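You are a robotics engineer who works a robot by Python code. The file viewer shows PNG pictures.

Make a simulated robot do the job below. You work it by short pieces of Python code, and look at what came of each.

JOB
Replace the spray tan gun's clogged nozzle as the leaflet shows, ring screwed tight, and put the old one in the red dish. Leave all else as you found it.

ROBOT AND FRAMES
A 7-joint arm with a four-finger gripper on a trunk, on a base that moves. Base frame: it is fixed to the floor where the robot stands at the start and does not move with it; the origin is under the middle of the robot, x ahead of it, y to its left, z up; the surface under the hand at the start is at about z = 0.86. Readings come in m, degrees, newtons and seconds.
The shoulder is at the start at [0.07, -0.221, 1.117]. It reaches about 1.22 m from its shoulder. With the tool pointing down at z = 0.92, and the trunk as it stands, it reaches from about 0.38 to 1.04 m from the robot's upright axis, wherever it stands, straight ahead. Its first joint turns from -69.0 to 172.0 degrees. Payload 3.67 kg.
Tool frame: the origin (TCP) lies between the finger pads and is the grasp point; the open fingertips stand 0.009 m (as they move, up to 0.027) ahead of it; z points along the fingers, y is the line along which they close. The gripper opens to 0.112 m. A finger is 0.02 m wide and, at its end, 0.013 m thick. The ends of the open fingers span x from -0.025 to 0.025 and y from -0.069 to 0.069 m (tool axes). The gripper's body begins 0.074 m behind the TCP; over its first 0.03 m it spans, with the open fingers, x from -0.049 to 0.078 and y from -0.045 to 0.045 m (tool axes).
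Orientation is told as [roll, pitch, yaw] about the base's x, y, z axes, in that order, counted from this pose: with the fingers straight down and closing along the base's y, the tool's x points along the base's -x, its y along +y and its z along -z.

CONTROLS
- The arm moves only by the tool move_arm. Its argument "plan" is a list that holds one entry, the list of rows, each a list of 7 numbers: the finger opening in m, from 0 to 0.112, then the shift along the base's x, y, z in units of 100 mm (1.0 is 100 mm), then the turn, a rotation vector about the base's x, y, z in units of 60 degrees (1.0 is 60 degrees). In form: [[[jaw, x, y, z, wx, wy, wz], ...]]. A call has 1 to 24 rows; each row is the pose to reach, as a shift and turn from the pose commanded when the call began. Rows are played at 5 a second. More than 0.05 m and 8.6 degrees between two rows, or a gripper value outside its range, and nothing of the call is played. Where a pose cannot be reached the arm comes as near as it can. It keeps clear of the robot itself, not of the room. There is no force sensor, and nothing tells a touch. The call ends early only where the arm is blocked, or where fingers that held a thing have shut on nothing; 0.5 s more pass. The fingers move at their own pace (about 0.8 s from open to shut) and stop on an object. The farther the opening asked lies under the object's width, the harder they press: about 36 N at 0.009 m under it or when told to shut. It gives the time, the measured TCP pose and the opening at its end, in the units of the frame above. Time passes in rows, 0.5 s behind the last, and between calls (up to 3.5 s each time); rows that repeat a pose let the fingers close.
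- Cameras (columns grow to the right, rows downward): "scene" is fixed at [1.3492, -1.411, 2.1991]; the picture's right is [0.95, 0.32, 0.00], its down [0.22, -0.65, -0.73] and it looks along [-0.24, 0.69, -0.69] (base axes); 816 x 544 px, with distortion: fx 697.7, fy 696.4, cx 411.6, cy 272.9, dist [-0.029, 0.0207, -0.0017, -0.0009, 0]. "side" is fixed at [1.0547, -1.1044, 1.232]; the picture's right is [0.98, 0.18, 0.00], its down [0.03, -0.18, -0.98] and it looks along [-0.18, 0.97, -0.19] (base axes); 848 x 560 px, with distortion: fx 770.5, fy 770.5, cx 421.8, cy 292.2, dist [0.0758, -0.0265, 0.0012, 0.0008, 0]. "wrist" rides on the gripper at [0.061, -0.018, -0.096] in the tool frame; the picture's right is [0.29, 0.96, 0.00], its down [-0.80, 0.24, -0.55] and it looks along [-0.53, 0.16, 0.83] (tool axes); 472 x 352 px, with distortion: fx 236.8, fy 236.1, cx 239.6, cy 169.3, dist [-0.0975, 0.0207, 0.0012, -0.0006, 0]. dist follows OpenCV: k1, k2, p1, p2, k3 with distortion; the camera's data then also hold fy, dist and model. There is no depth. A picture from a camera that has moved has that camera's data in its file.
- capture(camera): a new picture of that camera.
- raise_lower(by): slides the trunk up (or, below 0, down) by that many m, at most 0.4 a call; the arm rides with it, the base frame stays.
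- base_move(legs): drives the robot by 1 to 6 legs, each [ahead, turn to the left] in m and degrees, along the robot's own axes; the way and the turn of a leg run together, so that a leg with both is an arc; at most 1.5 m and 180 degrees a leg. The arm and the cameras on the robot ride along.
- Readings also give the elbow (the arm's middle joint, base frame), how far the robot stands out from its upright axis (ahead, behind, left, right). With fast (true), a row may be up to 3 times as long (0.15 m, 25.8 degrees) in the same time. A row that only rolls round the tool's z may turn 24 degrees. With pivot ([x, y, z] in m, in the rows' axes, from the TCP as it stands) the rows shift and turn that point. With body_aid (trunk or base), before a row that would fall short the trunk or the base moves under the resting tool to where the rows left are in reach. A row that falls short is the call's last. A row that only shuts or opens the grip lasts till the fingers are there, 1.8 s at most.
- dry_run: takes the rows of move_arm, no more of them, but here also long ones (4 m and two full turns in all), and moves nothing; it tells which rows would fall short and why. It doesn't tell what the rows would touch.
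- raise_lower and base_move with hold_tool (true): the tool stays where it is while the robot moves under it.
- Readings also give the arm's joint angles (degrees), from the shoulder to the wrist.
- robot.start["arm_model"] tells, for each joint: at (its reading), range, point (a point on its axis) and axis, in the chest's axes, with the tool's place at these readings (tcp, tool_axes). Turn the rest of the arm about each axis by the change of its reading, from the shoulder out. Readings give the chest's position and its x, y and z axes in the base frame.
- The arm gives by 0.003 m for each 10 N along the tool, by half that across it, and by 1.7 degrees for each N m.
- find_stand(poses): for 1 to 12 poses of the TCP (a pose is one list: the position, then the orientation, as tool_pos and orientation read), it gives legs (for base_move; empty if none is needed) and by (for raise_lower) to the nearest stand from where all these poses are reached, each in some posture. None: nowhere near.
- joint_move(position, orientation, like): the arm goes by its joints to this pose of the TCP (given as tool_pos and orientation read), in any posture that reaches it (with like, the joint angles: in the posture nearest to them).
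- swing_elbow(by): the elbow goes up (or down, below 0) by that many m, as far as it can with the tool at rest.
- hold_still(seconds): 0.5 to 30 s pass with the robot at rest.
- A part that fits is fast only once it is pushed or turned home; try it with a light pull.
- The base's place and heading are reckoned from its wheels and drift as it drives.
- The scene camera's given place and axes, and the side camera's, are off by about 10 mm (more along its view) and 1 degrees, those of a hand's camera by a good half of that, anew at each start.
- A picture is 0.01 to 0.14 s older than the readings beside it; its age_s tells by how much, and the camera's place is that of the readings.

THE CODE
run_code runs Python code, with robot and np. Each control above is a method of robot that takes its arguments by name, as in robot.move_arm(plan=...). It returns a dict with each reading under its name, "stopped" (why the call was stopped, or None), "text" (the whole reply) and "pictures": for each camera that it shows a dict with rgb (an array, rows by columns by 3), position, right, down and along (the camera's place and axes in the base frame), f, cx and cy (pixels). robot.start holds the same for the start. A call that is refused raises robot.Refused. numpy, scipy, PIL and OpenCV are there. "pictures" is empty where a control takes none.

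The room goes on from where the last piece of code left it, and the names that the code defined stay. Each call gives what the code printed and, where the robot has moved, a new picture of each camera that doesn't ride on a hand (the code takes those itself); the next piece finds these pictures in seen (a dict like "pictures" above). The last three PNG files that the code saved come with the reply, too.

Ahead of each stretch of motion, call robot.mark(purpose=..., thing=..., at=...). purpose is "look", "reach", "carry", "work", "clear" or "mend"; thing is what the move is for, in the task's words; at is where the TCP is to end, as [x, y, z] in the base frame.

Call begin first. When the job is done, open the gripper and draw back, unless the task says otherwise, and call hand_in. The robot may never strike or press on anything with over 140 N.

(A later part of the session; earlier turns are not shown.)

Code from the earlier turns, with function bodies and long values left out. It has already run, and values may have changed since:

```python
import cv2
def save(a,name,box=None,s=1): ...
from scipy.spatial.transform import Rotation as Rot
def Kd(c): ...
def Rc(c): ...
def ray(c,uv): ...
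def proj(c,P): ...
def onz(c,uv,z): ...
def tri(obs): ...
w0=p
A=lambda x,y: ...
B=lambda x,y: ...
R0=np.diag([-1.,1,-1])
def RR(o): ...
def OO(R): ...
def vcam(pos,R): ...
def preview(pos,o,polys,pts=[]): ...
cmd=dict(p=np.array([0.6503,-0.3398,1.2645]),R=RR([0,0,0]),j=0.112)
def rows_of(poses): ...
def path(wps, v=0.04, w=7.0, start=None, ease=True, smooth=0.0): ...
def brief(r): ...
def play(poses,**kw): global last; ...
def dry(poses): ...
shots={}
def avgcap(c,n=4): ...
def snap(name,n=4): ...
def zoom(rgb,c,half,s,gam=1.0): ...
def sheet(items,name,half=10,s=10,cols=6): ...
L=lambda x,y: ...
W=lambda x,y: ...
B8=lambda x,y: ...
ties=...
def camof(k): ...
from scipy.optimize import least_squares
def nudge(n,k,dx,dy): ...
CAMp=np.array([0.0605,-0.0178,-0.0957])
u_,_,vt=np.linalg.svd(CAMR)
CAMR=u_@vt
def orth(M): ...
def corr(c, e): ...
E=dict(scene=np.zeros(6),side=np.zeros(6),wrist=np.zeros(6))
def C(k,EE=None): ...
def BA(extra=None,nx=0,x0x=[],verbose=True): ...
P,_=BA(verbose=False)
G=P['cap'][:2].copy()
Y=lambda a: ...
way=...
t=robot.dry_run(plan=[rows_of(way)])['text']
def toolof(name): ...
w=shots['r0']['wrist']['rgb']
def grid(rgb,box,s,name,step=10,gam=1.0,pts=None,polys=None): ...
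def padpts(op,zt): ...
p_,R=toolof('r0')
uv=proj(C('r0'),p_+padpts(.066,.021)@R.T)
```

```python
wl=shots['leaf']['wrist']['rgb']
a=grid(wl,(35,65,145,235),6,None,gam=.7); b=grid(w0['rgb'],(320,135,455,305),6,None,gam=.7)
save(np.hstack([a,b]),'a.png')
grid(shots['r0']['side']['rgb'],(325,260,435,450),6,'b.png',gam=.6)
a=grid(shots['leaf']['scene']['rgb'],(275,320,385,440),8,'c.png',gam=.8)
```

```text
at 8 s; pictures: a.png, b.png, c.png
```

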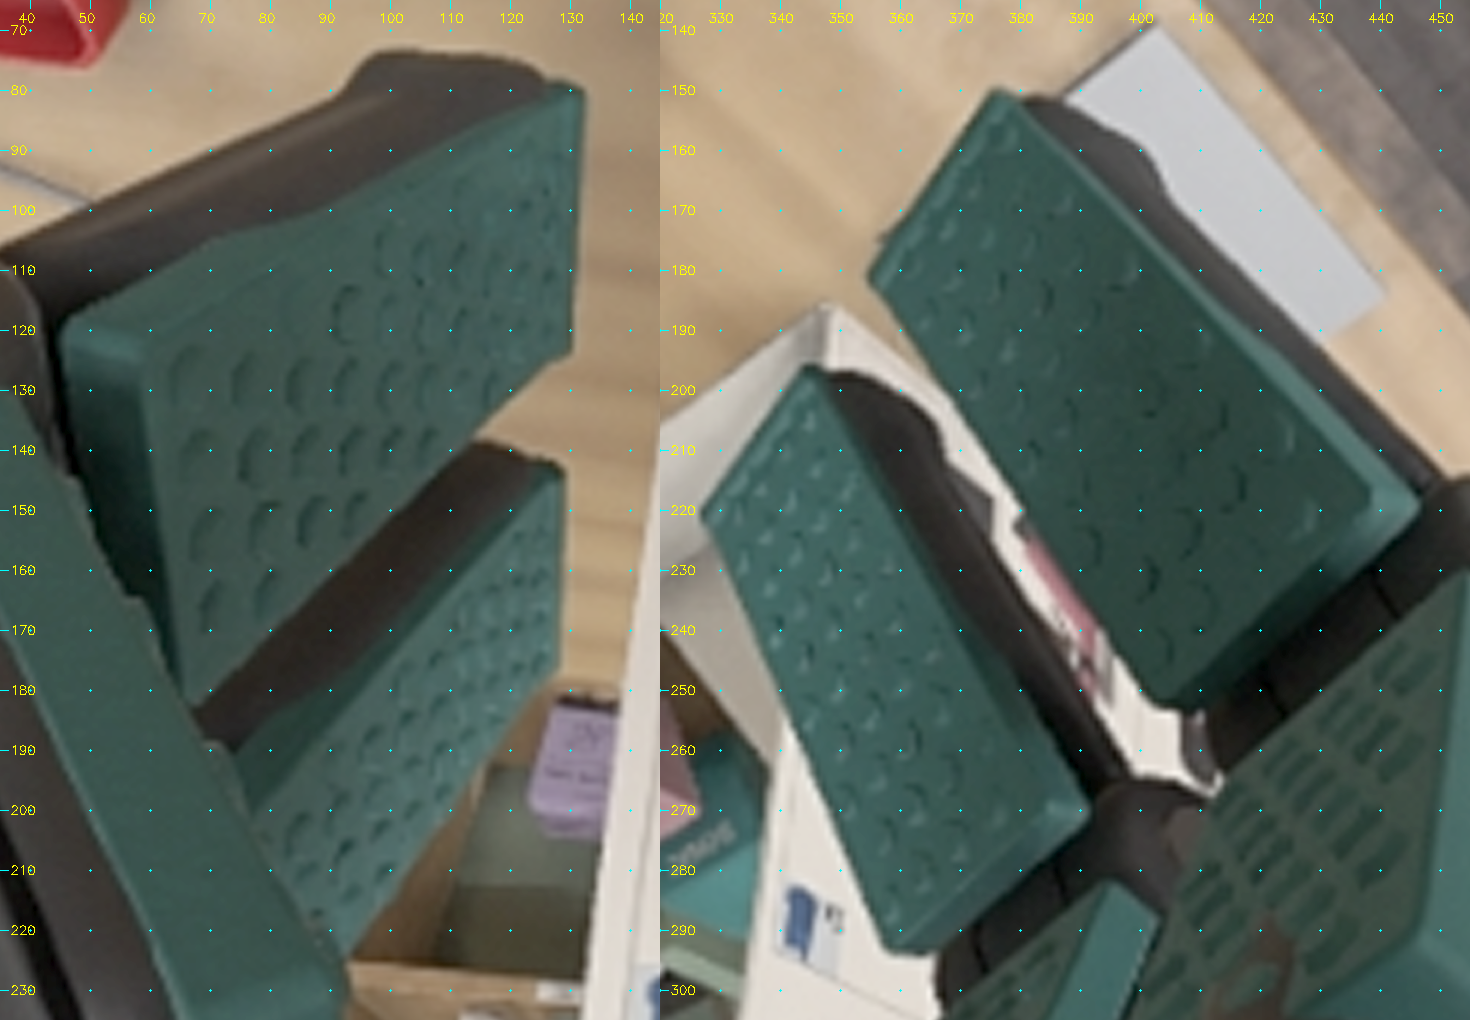

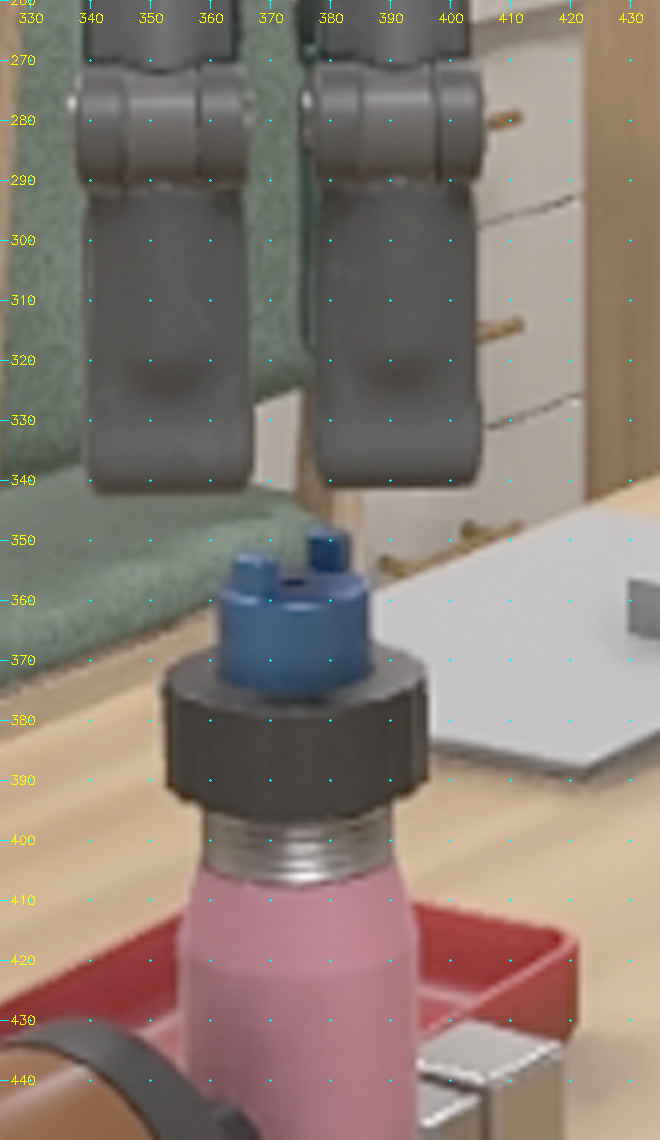

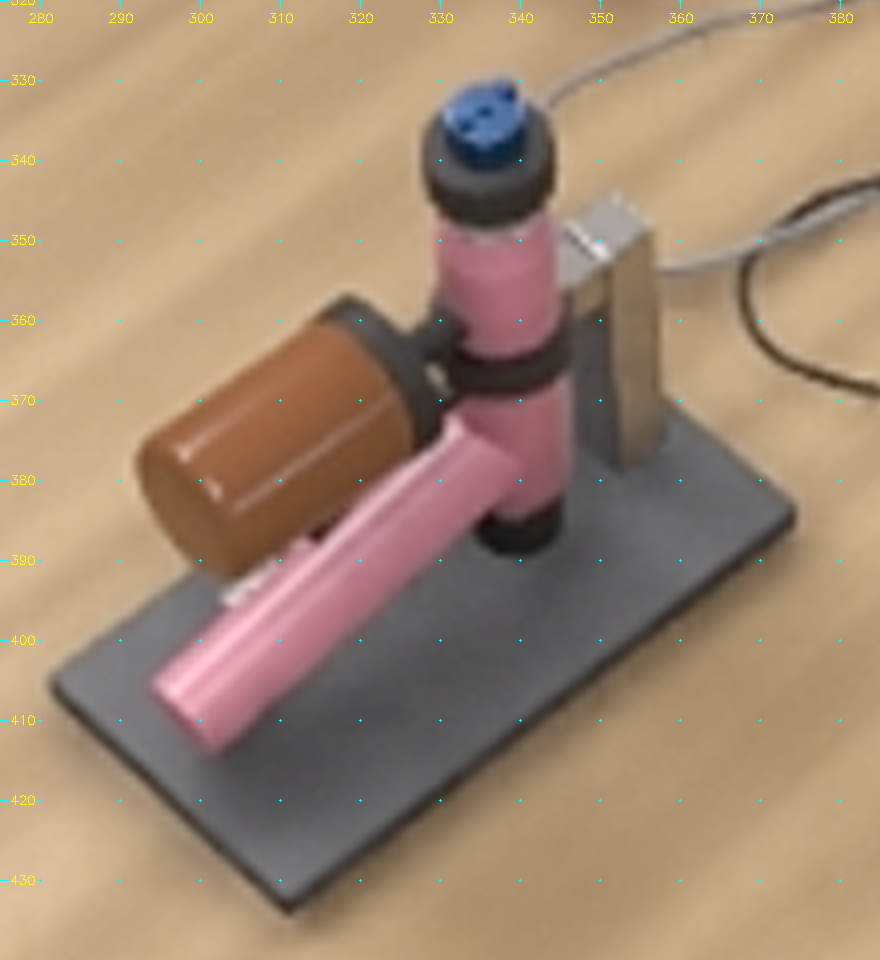

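```python
ties['cap'].update(r0=(248.4,127.0),side=(373.9,357.1),scene=(335.6,334.1))
ties['pA']=dict(side=(405,430),scene=(352,344),r0=(204.8,46.3))
ties['pB']=dict(side=(419.3,434.2),scene=(356.7,348.5),r0=(222.3,33.3))
ties['pC']=dict(side=(406,441.5),scene=(351.3,352.3),r0=(235.3,53.5))
ties['gb2']=dict(s0=W(376,288),r0=(181.7,50))
ties['gb3']=dict(scene=(281.2,405),r0=(305.3,139.5))
ties['t1']=dict(scene=(152.7,369),r0=(178.3,265.5))
ties['t2']=dict(scene=(329,526.3),r0=(455,124))
pads={'open':[(132.5,80),(130,124),(129,143),(128,176.5),(376.3,149.5),(354.3,181),(344,195.7),(326.5,220.5)],
      'r0':[(193.3,85.5),(186.3,123.5),(182.3,140.5),(177.3,169.5),(325,123.8),(309,156),(300.5,171),(287.5,196)]}
def wcam(p_,R,e=None): return corr(vcam(p_,R),E['wrist'] if e is None else e)
def pose0(n):
    p_,R=toolof(n); rd=shots[n]['read']
    return (p_+np.array(rd['tool_pos']))/2, orth(R+RR(rd['orientation']))
D={}
def pose(n,DD=None):
    p_,R=P0S[n] if n in P0S else pose0(n); e=(DD or D).get(n,np.zeros(6))
    return p_+e[:3],Rot.from_rotvec(e[3:]).as_matrix()@R
P0S={}
def C(k,EE=None,DD=None):
    EE=EE or E
    if k in('scene','side'): return corr(camof(k),EE[k])
    c=wcam(*pose(k,DD),EE['wrist']); c['rgb']=shots[k]['wrist']['rgb']; return c
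X=dict(xo=.025,xi=.005,yo=.056,zo=.009,y0=.0333,z0=.021)
level=[('mat1','mat2'),('mat1','mat4'),('bk1','bk2'),('bk1','hole'),('pl1','pl2'),('so1','so2'),('pA','pB'),('pA','pC'),('gb','gb2'),('gb','gb3'),('t1','t2')]
def pp(xo,xi,y,z): return np.array([[x,sy*y,z] for sy in(-1,1) for x in (xo,xi,-xi,-xo)])
def extra1(EE,DD,P,x,cs,show):
    c=wcam(np.zeros(3),np.eye(3),EE['wrist']); r=[]
    e1=proj(c,pp(x['xo'],x['xi'],x['yo'],x['zo']))-pads['open']; e2=proj(c,pp(x['xo'],x['xi'],x['y0'],x['z0']))-pads['r0']
    r+=list(e1.ravel()/.7)+list(e2.ravel()/.7)
    r+=[(x['xo']-.025)/.0005,(x['xi']-.005)/.0005,(x['xo']+x['xi']-.030)/.0004,(x['yo']-.056)/.0007,(x['zo']-.009)/.001,(x['y0']-.0335)/.001]
    p_,R=pose('r0',DD); e3=proj(cs['side'],p_+R@[0,x['y0']+.009,x['z0']])[0]-(372.3,341.7); r+=[e3[0]/.4,e3[1]/1.2]
    if show: print(e1.T,e2.T,e3)
    return r
extras=[extra1]
def BA(verbose=True):
    global P
    names=list(ties); ws=sorted({k for o in ties.values() for k in o}-{'scene','side'}); xs=list(X)
    for k in ws: P0S[k]=pose0(k)
    P0=np.array([tri([(C(k),uv) for k,uv in ties[n].items()])[0] for n in names])
    x0=np.r_[E['scene'],E['side'],E['wrist'],np.ravel([D.get(k,np.zeros(6)) for k in ws]),P0.ravel(),[X[k] for k in xs]]
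    a=18+6*len(ws); b=a+3*len(names)
    def unpack(x): return dict(scene=x[:6],side=x[6:12],wrist=x[12:18]),dict(zip(ws,x[18:a].reshape(-1,6))),dict(zip(names,x[a:b].reshape(-1,3))),dict(zip(xs,x[b:]))
    obs={k:([n for n in names if k in ties[n]],np.array([ties[n][k] for n in names if k in ties[n]])) for k in ws+['scene','side']}
    def f(x,show=False):
        EE,DD,PP,xx=unpack(x); cs={k:C(k,EE,DD) for k in obs}; r=[]
        for k,(ns,uv) in obs.items():
            e=proj(cs[k],[PP[n] for n in ns])-uv; r+=list(e.ravel()/.5)
            if show:
                for n,ee in zip(ns,e):
                    if np.abs(ee).max()>.9: print('  res',n,k,ee)
        for k,s in (('scene',1),('side',1),('wrist',.6)): r+=list(EE[k]/(s*np.array([.008,.008,.015,.015,.015,.015])))
        for k in ws: r+=list(DD[k]/np.array([.0006]*3+[.002]*3))
        for u,v in level: r.append((PP[u][2]-PP[v][2])/.0004)
        for ex in extras: r+=list(ex(EE,DD,PP,xx,cs,show))
        return np.array(r)
    s=least_squares(f,x0,loss='soft_l1',f_scale=2,x_scale=.01)
    EE,DD,P,xx=unpack(s.x); E.update(EE); D.update(DD); X.update(xx); f(s.x,verbose)
    SE,SD,SP,sx=unpack(np.sqrt(np.diag(np.linalg.inv(s.jac.T@s.jac))))
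    for k in E: print(k,(E[k][:3]*1000).round(1),np.degrees(E[k][3:]).round(2),'sd',(SE[k][:3]*1000).round(1),np.degrees(SE[k][3:]).round(2))
    for k in ws: print(k,(D[k][:3]*1000).round(1),np.degrees(D[k][3:]).round(2),'pose-cmd',((pose(k)[0]-shots[k]['cmd']['p'])*1000).round(1))
    for n in names:
        if verbose or n in('cap','tip'): print(n,P[n],SP[n])
    print({k:(round(X[k],4),round(sx[k],4)) for k in X},'cost',s.cost)
BA()
p_,R=pose('r0'); print('cap in tool',R.T@(P['cap']-p_),'cap - tcp',P['cap']-p_, OO(R))
```

```text
res t1 r0 [ 0.1125 -0.9147]
  res ba1 s0 [ 0.03   -1.0679]
  res gb2 s0 [-0.559   0.9454]
  res lb scene [-1.3102  0.3806]
  res gb3 scene [20.7811 18.1319]
  res pA side [-1.0495  0.2539]
[[-0.0452 -0.0087  0.1151 -0.038  -0.6708 -0.2004  0.0784  0.1314]
 [-0.1817 -0.4052  0.1921 -0.3557  0.2192  0.4596  0.2423  0.2253]] [[-0.0026 -0.2681  0.5205  0.1774  0.24   -0.3461  0.4209 -0.0674]
 [-0.4333 -0.4295 -0.0831  0.6026  0.2361 -0.0576 -0.3606  0.0091]] [ 0.1683 -0.8041]
scene [ 11.9  -2.6 -12.8] [ 0.26  0.82 -0.76] sd [4.8 4.9 6.3] [0.16 0.15 0.15]
side [-6.9  0.  10.6] [ 0.12 -0.05  0.2 ] sd [1.6 2.2 3.5] [0.13 0.11 0.16]
wrist [-3.6 -3.2  8.3] [-0.35 -0.35  0.11] sd [0.4 0.6 1.1] [0.14 0.15 0.09]
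leaf [ 0.1  0.  -0. ] [-0.03 -0.    0.05] pose-cmd [ 0.6 -0.5 -2.1]
r0 [-0.5 -0.1 -0.3] [ 0.04 -0.07 -0.05] pose-cmd [ 1.2 -1.6  0.6]
s0 [0.3 0.1 0.3] [-0.03 -0.11  0.05] pose-cmd [ 0.8 -0.2 -0.2]
cap [ 0.8929 -0.4852  1.0569] [0.0007 0.0006 0.0013]
tip [0.8729 0.2038 0.9043] [0.0016 0.0042 0.0024]
hole [0.8538 0.158  0.8855] [0.0012 0.001  0.0018]
mat4 [0.8414 0.0239 0.8681] [0.001  0.0011 0.0018]
mat1 [0.7141 0.0752 0.8681] [0.0015 0.0019 0.0018]
mat2 [0.7958 0.2779 0.8681] [0.0015 0.0026 0.0019]
bk1 [0.8318 0.14   0.8854] [0.0011 0.001  0.0018]
bk2 [0.8574 0.13   0.8855] [0.0012 0.001  0.0018]
lb [0.8763 0.022  0.8664] [0.0011 0.0012 0.0017]
lback [ 1.053  -0.0496  0.8623] [0.0012 0.0021 0.002 ]
lt [ 1.0143 -0.0361  1.1254] [0.0012 0.0011 0.0014]
so1 [ 1.1359 -0.0377  0.9031] [0.0014 0.002  0.0019]
so2 [ 1.1882 -0.0571  0.9031] [0.0015 0.002  0.0019]
ba1 [1.1644 0.0385 1.0154] [0.0016 0.0021 0.0019]
ba2 [1.2167 0.0192 1.0149] [0.0017 0.0022 0.0019]
pl1 [ 1.1523 -0.1952  0.8673] [0.0013 0.0018 0.0019]
pl2 [ 1.1927 -0.2579  0.8673] [0.0014 0.0017 0.002 ]
gb [ 0.9688 -0.4534  0.8743] [0.001  0.0025 0.0021]
pA [ 0.9077 -0.4351  0.9747] [0.0007 0.0007 0.0015]
pB [ 0.9234 -0.443   0.9747] [0.0007 0.0007 0.0015]
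pC [ 0.9152 -0.4603  0.9744] [0.0007 0.0007 0.0015]
gb2 [ 0.8724 -0.4053  0.8742] [0.0009 0.0009 0.0021]
gb3 [ 0.8549 -0.6152  0.8745] [0.0014 0.0018 0.0021]
t1 [ 0.435  -0.5849  0.8577] [0.0032 0.0017 0.0023]
t2 [ 1.0075 -0.8155  0.8575] [0.0015 0.0021 0.0023]
{'xo': (np.float64(0.0249), np.float64(0.0002)), 'xi': (np.float64(0.0051), np.float64(0.0001)), 'yo': (np.float64(0.0562), np.float64(0.0004)), 'zo': (np.float64(0.009), np.float64(0.001)), 'y0': (np.float64(0.0338), np.float64(0.0003)), 'z0': (np.float64(0.0239), np.float64(0.001))} cost 187.5510607878549
cap in tool [0.0016 0.001  0.0487] cap - tcp [ 0.0019 -0.0004 -0.0487] [  -0.1653    0.1131 -164.9657]
at 8 s; pictures: none, as the robot has not moved
```

```python
del ties['gb3']; level.remove(('gb','gb3'))
BA(False)
G=P['cap'][:2].copy()
def circ(c,xy,z,r,n=72):
    a=np.linspace(0,2*np.pi,n+1); return proj(c,np.c_[xy[0]+r*np.cos(a),xy[1]+r*np.sin(a),np.full(n+1,z)])
from scipy.optimize import brentq
def znear(xy,r,v,c=None): return brentq(lambda z:circ(c or C('side'),xy,z,r)[:,1].max()-v,.8,1.3)
def zfar(xy,r,v,c=None): return brentq(lambda z:circ(c or C('side'),xy,z,r)[:,1].min()-v,.8,1.3)
cs=C('side')
for nm,wd,z in (('ring',44.2,1.04),('cap',25.4,1.05),('thread',31.8,1.02)):
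    u=circ(cs,G,z,.01)[:,0]; print(nm,'dia',wd/np.ptp(u)*.02)
zt=znear(G,.0185,377.6); zb=znear(G,.0185,396.7); print('ring',zt,zb,'pink top',znear(G,.0135,407),'horn',zfar(G,.011,348.3))
pl=lambda c:[circ(c,G,zt,.0185),circ(c,G,zb,.0185),circ(c,G,P['cap'][2],.0108)]
a=grid(shots['r0']['side']['rgb'],(340,340,410,420),8,None,gam=.6,polys=pl(cs))
b=grid(shots['r0']['wrist']['rgb'],(210,75,290,155),8,None,gam=.6,polys=pl(C('r0')))
save(np.hstack([a,b]),'a.png')
p_,R=pose('r0'); print(P['cap'],P['cap']-p_)
v=P['pB']-P['pC']; print('gun axis dir',np.degrees(np.arctan2(v[1],v[0]))); v=P['gb']-P['gb2']; print(np.degrees(np.arctan2(v[1],v[0]))+90)
v=onz(C('r0'),(241.7,119.8),1.063)-onz(C('r0'),(255.8,140.8),1.063); print('horns',np.degrees(np.arctan2(v[1],v[0])),np.linalg.norm(v))
```

```text
scene [ 12.1  -1.9 -10.4] [ 0.28  0.81 -0.68] sd [4.8 4.9 6.2] [0.16 0.15 0.15]
side [-6.8  0.5 11.1] [ 0.14 -0.06  0.27] sd [1.6 2.2 3.4] [0.13 0.11 0.16]
wrist [-3.8 -3.1  8.1] [-0.31 -0.28  0.14] sd [0.4 0.6 1.1] [0.13 0.14 0.09]
leaf [ 0.1  0.  -0. ] [-0.02  0.    0.04] pose-cmd [ 0.6 -0.5 -2.1]
r0 [-0.5 -0.1 -0.3] [ 0.01 -0.07 -0.03] pose-cmd [ 1.2 -1.6  0.6]
s0 [0.4 0.  0.3] [-0.05 -0.1   0.04] pose-cmd [ 0.9 -0.3 -0.2]
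cap [ 0.8929 -0.4852  1.0568] [0.0007 0.0006 0.0013]
tip [0.8727 0.204  0.9042] [0.0016 0.0042 0.0024]
{'xo': (np.float64(0.0249), np.float64(0.0002)), 'xi': (np.float64(0.0051), np.float64(0.0001)), 'yo': (np.float64(0.0563), np.float64(0.0004)), 'zo': (np.float64(0.0089), np.float64(0.001)), 'y0': (np.float64(0.0338), np.float64(0.0003)), 'z0': (np.float64(0.0239), np.float64(0.001))} cost 35.36385643263798
ring dia 0.0372494423013156
cap dia 0.021350478791955882
thread dia 0.026935300502887803
ring 1.0445899581374887 1.028298200325004 pink top 1.0177323013714783 horn 1.0615554434118126
[ 0.8929 -0.4852  1.0568] [ 0.0018 -0.0004 -0.0489]
gun axis dir 64.46674874220109
65.01028025334918
horns 63.952367367760196 0.016203393837222725
at 8 s; pictures: a.png
```

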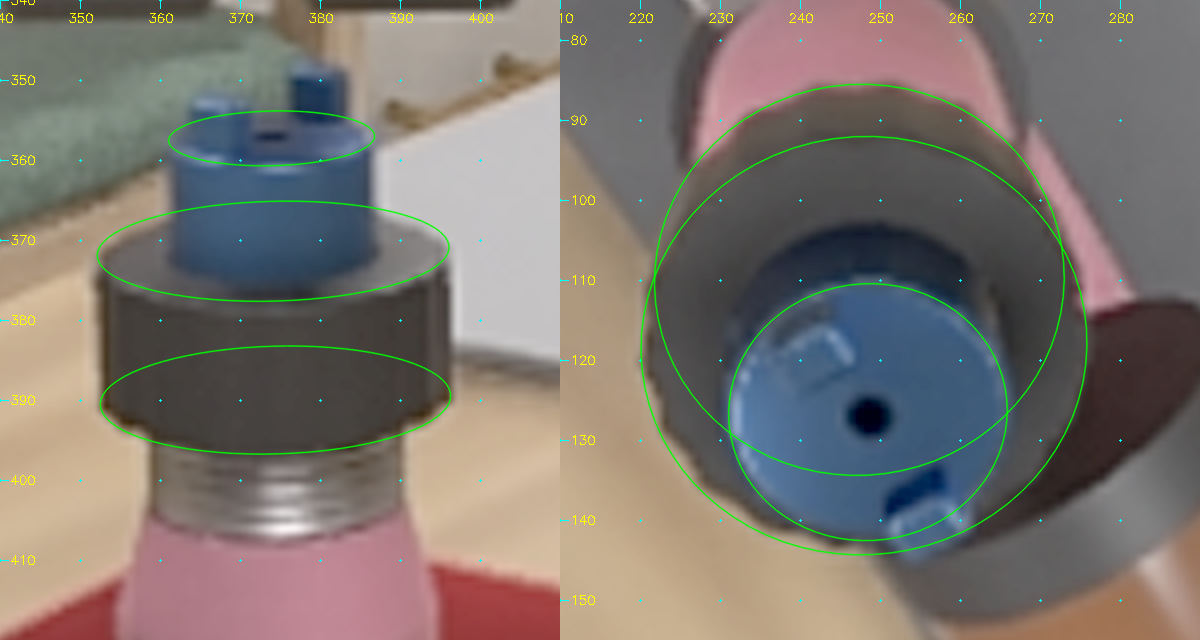

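```python
robot.mark(purpose='reach',thing='ring',at=[float(G[0]),float(G[1]),1.056])
play(path([(0.054,(.8918,-.4840,1.0555),Y(-180))],v=.02,w=7))
d=snap('r1')
def report(n):
    p_,R=pose(n); print(n,'pose',p_,OO(R).round(2),'pose-cmd',((p_-shots[n]['cmd']['p'])*1000).round(1),'cam-read',((toolof(n)[0]-shots[n]['read']['tool_pos'])*1000).round(1))
report('r1')
a=grid(d['side']['rgb'],(325,320,425,420),7,None,gam=.6,polys=pl(C('side')))
b=grid(d['wrist']['rgb'],(195,110,295,210),7,None,gam=.6,polys=pl(C('r1')),pts=proj(C('r1'),P['cap']))
save(np.hstack([a,b]),'a.png')
def darkspot(rgb,uv,r=8):
    g=rgb[...,2].astype(float); u=np.array(uv,float)
    yy,xx=np.mgrid[:g.shape[0],:g.shape[1]]
    for _ in range(5):
        dd=np.hypot(xx-u[0],yy-u[1]); m=dd<r; lo=np.percentile(g[m],5); hi=np.median(g[(dd>r-2)&m])
        wt=np.clip((lo+.7*(hi-lo)-g)/(.4*(hi-lo)),0,1)*m; u=np.array([(wt*xx).sum(),(wt*yy).sum()])/wt.sum()
    return u
uv=darkspot(d['wrist']['rgb'],proj(C('r1'),P['cap'])[0],7); print(uv, darkspot(shots['r0']['wrist']['rgb'],(248.4,127),5))
q=onz(C('r1'),uv,P['cap'][2]); print(q,q-pose('r1')[0])
```

```text
t 9.8 pos [0.8931, -0.485, 1.0541] ori [-0.2, -0.1, -179.9] open 0.0528 J [132.9, 11.0, -15.4, 66.0, 4.4, -66.2, 159.6] stopped None | cmd [ 0.8918 -0.484   1.0555] [   0.    0. -180.]
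r1 pose [ 0.8931 -0.4857  1.0546] [  -0.1    -0.14 -179.87] pose-cmd [ 1.3 -1.7 -0.9] cam-read [-0.  -1.5  1. ]
[249.2585 176.7288] [248.7036 127.0057]
[ 0.8931 -0.4861  1.0568] [ 0.     -0.0003  0.0022]
at 10 s; pictures: scene, side, a.png
```

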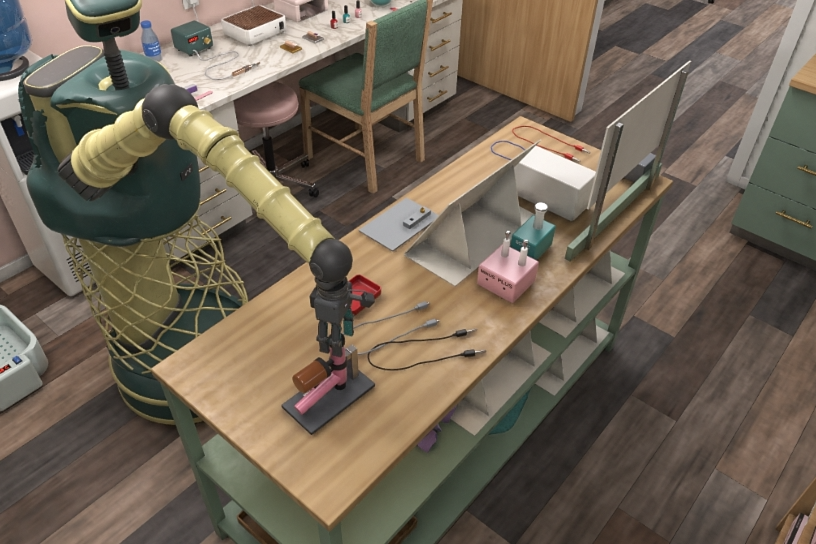

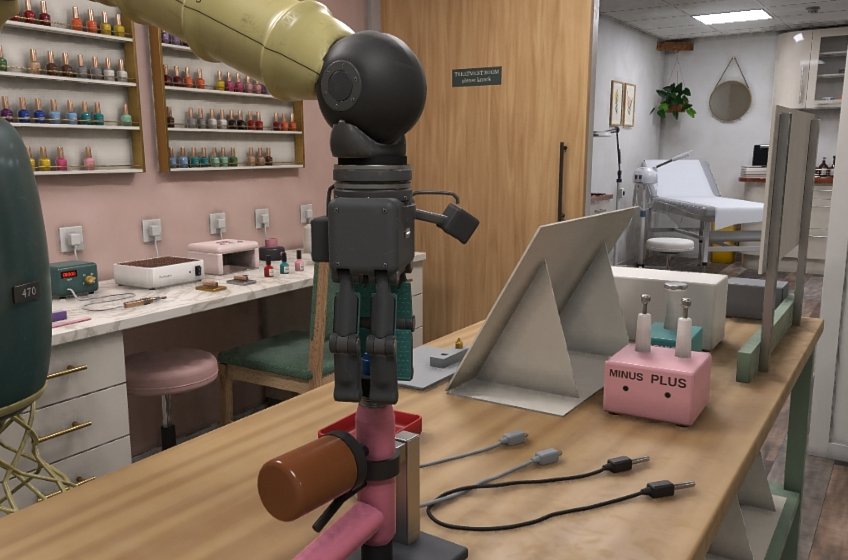

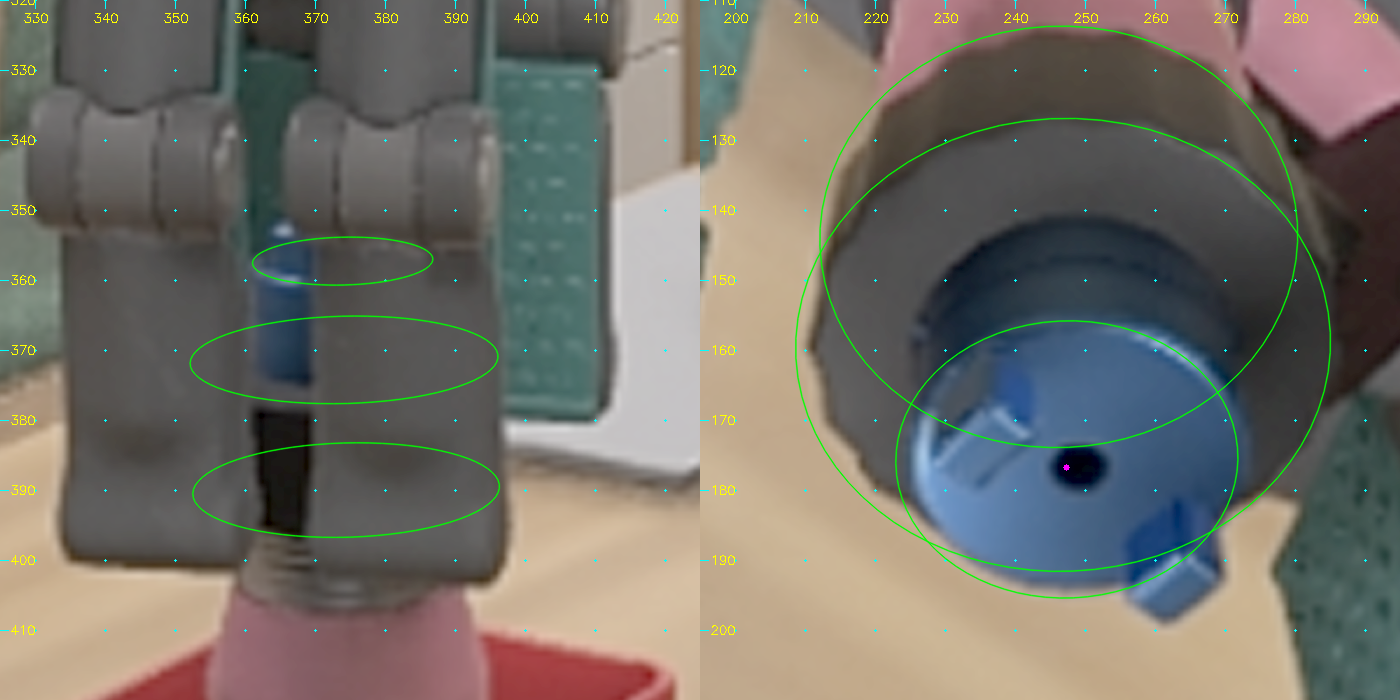

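```python
ties['cap'].update(r0=(248.6,127.0),r1=(249.2,176.7))
GC=np.array([.8918,-.4841])
def at(z,xy=None): xy=GC if xy is None else xy; return np.array([xy[0],xy[1],z])
robot.mark(purpose='work',thing='ring',at=[float(G[0]),float(G[1]),1.057])
play([(0.044,at(1.057),Y(-180)),(0.024,at(1.057),Y(-180)),(0.024,at(1.057),Y(-180)),(0.024,at(1.057),Y(-174)),(0.024,at(1.057),Y(-165)),(0.024,at(1.0571),Y(-155))])
d=snap('r2'); report('r2')
def look2(n,zc=None,sbox=(325,320,425,420),wbox=(195,110,295,210),s=7,polys=None,name='a.png',gam=.6):
    d=shots[n]
    a=grid(d['side']['rgb'],sbox,s,None,gam=gam,polys=polys(C('side')) if polys else None)
    b=grid(d['wrist']['rgb'],wbox,s,None,gam=gam,polys=polys(C(n)) if polys else None)
    save(np.hstack([a,b]),name)
look2('r2',polys=pl)
def caphole(n,z=None):
    z=z or P['cap'][2]
    uv=darkspot(shots[n]['wrist']['rgb'],proj(C(n),[G[0],G[1],z])[0],7); q=onz(C(n),uv,z); print('hole',uv,q,'rel tcp',((q-pose(n)[0])*1000).round(1)); return uv
caphole('r2')
save(d['wrist']['rgb'],'w.png',s=2)
```

```text
t 11.6 pos [0.8914, -0.4854, 1.0552] ori [-0.1, -0.1, -155.1] open 0.0357 J [133.8, 14.2, -10.3, 66.0, -2.4, -66.2, 138.8] stopped None | cmd [ 0.8918 -0.4841  1.0571] [   0.    0. -155.]
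r2 pose [ 0.8928 -0.4853  1.0567] [  -0.07   -0.12 -155.22] pose-cmd [ 1.  -1.2 -0.4] cam-read [2.8 0.2 3. ]
hole [248.0481 173.4978] [ 0.8928 -0.485   1.0568] rel tcp [0.  0.2 0. ]
at 12 s; pictures: scene, side, a.png, w.png
```

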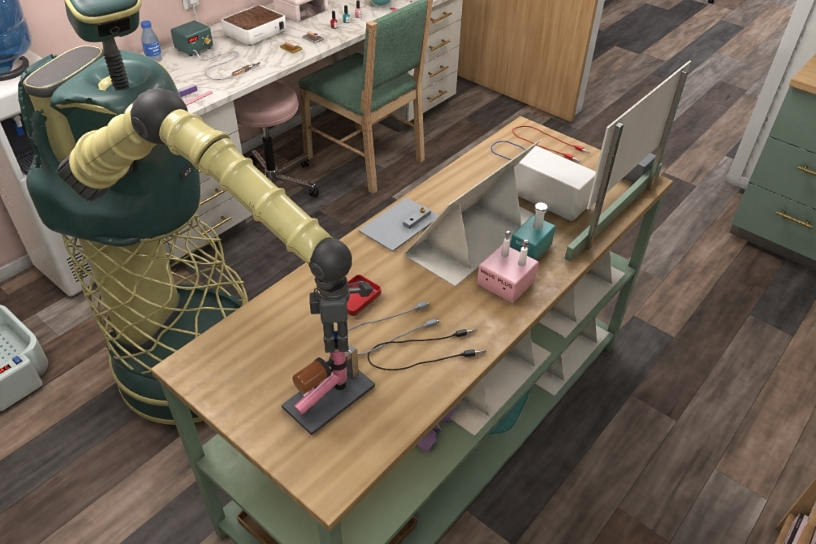

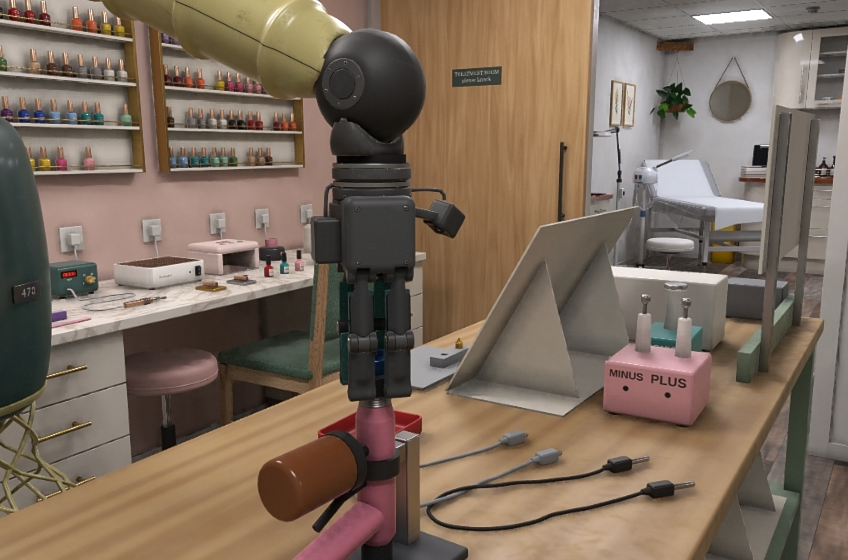

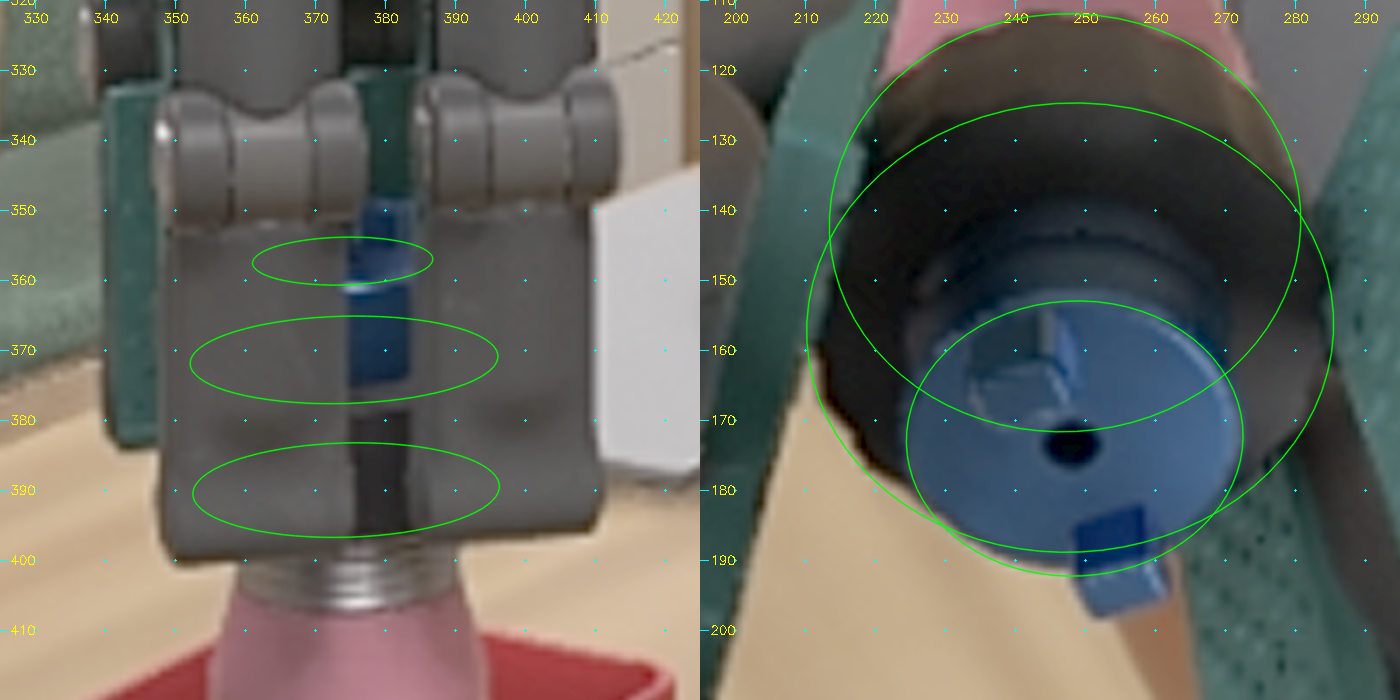

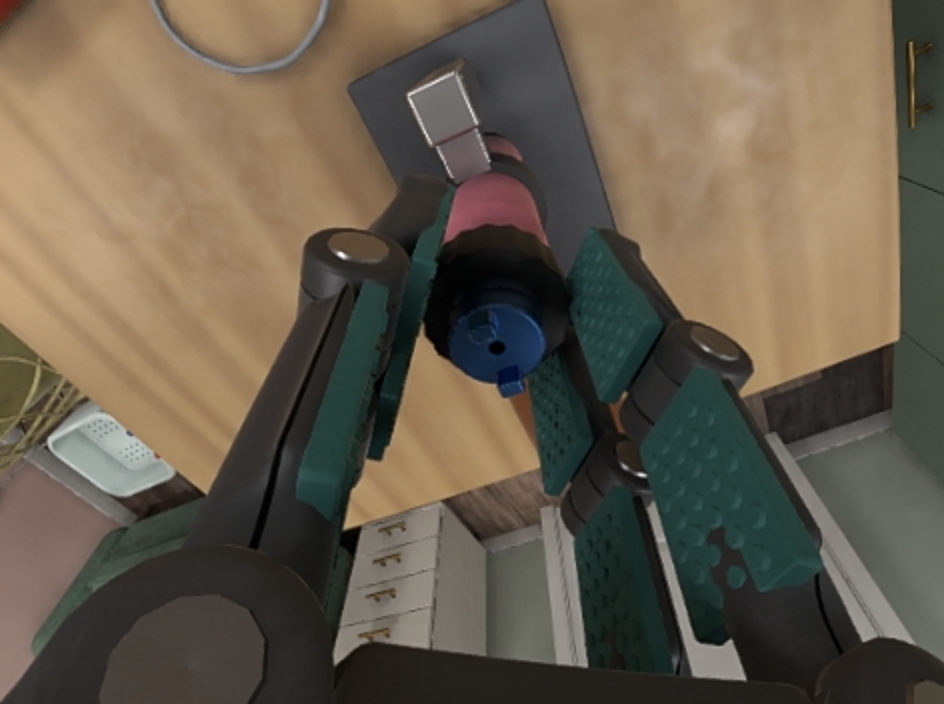

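```python
def roll(y0,y1,z0,z1,jaw,step=20.,xy=None,j0=None):
    n=int(np.ceil(abs(y1-y0)/step+1)); wt=np.ones(n); wt[0]=wt[-1]=.5; s=np.cumsum(wt)/wt.sum()
    return [(jaw,at(z0+(z1-z0)*t,xy),Y(y0+(y1-y0)*t)) for t in s]
def rows_of(poses):
    out=[]; prev=np.zeros(3)
    for j,p_,R in poses:
        rv=Rot.from_matrix(R@cmd['R'].T).as_rotvec(degrees=True); a=np.linalg.norm(rv)
        if a>1e-6:
            alt=rv/a*(a-360)
            if np.linalg.norm(alt-prev)<np.linalg.norm(rv-prev): rv=alt
        prev=rv
        out.append([float(j)]+((np.array(p_)-cmd['p'])*10).tolist()+(rv/60).tolist())
    return out
robot.mark(purpose='work',thing='ring',at=[float(G[0]),float(G[1]),1.059])
play(roll(-155,25,1.0571,1.0588,0.024))
d=snap('r3'); report('r3'); caphole('r3')
look2('r3',polys=pl)
save(d['wrist']['rgb'],'w.png',s=2)
```

```text
t 14.1 pos [0.8931, -0.4862, 1.0561] ori [-0.1, -0.1, 25.4] open 0.0357 J [131.2, 34.3, 24.4, 66.3, -42.4, -74.2, -20.2] stopped None | cmd [ 0.8918 -0.4841  1.0588] [ 0.  0. 25.]
r3 pose [ 0.8928 -0.4857  1.0571] [-0.09 -0.18 25.45] pose-cmd [ 1.  -1.6 -1.7] cam-read [-0.5  1.1  1.9]
hole [247.9502 172.3364] [ 0.8925 -0.4862  1.0568] rel tcp [-0.3 -0.5 -0.3]
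at 14 s; pictures: scene, side, a.png, w.png
```

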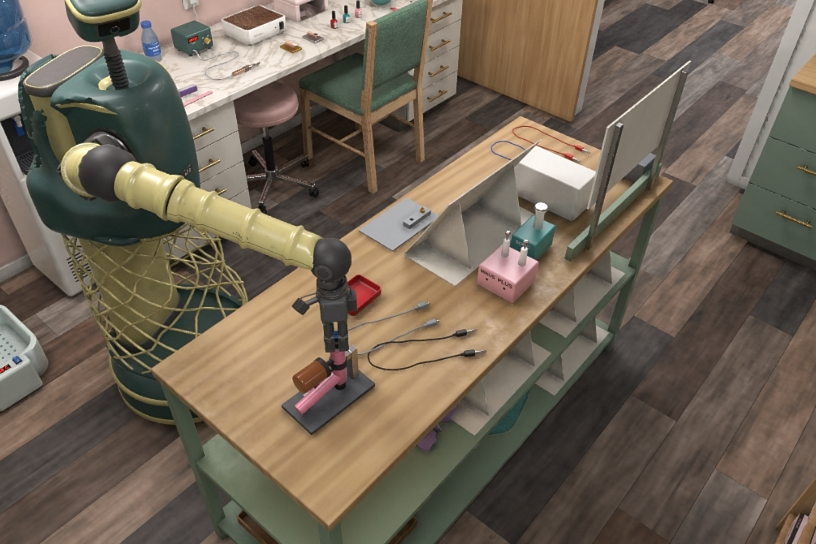

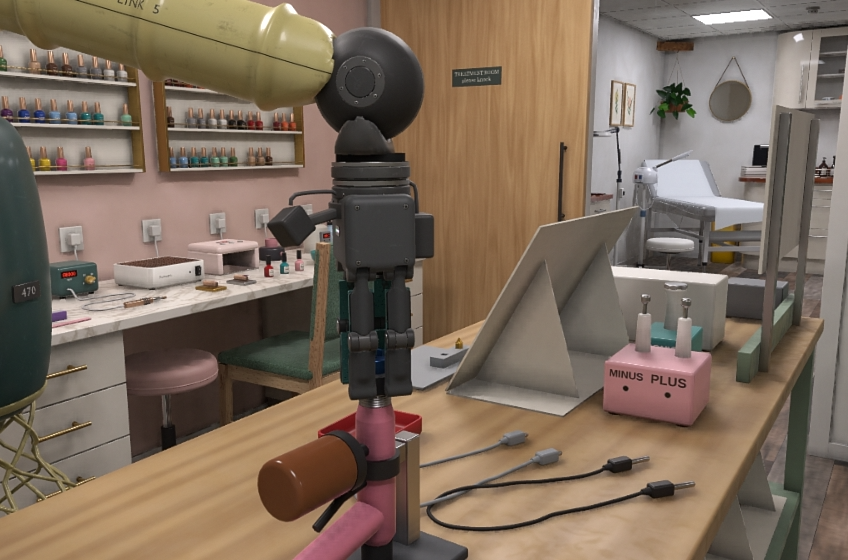

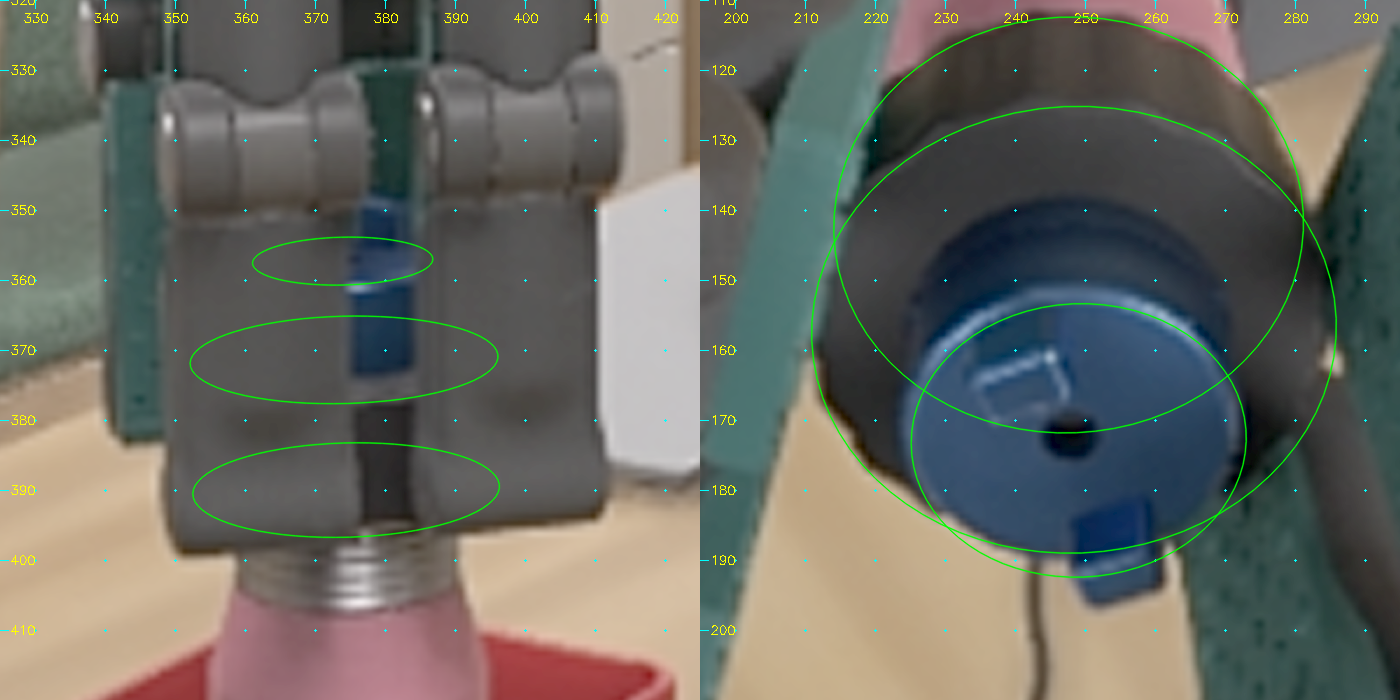

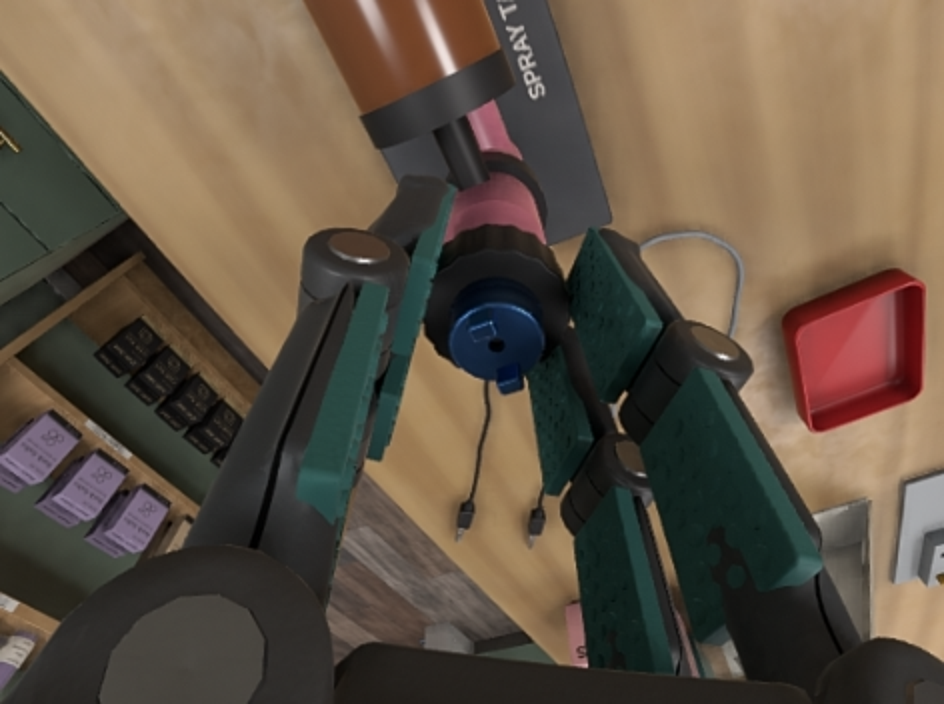

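```python
way=roll(25,165,1.0588,1.0618,0.024)
t=robot.dry_run(plan=[rows_of(way)])['text']; print(t)
if 'every row' in t:
    robot.mark(purpose='work',thing='ring',at=[float(G[0]),float(G[1]),1.061])
    r=play(way); print(r['text'])
    d=snap('r4'); report('r4'); caphole('r4')
    look2('r4',polys=pl)
    save(d['wrist']['rgb'],'w.png',s=2)
```

```text
every row is in reach
t 16.0 pos [0.8928, -0.486, 1.0573] ori [-0.1, -0.2, 164.9] open 0.0357 J [124.2, 42.3, 44.8, 66.0, -58.9, -82.9, -153.1] stopped None | cmd [ 0.8918 -0.4841  1.0618] [  0.   0. 165.]
t: 16.0
tool_pos: [0.8928, -0.486, 1.0573]
orientation: [-0.1, -0.2, 164.9]
opening: 0.0357
joint angles: [124.2, 42.3, 44.8, 66.0, -58.9, -82.9, -153.1]
elbow: [0.4169, -0.5487, 1.3226]
joints allow a turn about the tool's z of: [360.0, -20.0]
trunk travel left (down, up): [-0.565, 0.275]
robot x, y, heading: [0.0021, 0.0016, -0.2]
stands out: [0.982, 0.28, 0.3, 0.648]
chest position: [0.0003, -0.0009, 1.1179]
chest axes: [[1.0, 0.0001, -0.0009], [-0.0001, 1.0, 0.001], [0.0009, -0.001, 1.0]]
r4 pose [ 0.8934 -0.4853  1.0581] [ -0.17  -0.26 164.91] pose-cmd [ 1.6 -1.2 -3.7] cam-read [1.1 1.5 1.6]
hole [247.9119 171.2713] [ 0.8938 -0.485   1.0568] rel tcp [ 0.5  0.2 -1.3]
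at 16 s; pictures: scene, side, a.png, w.png
```

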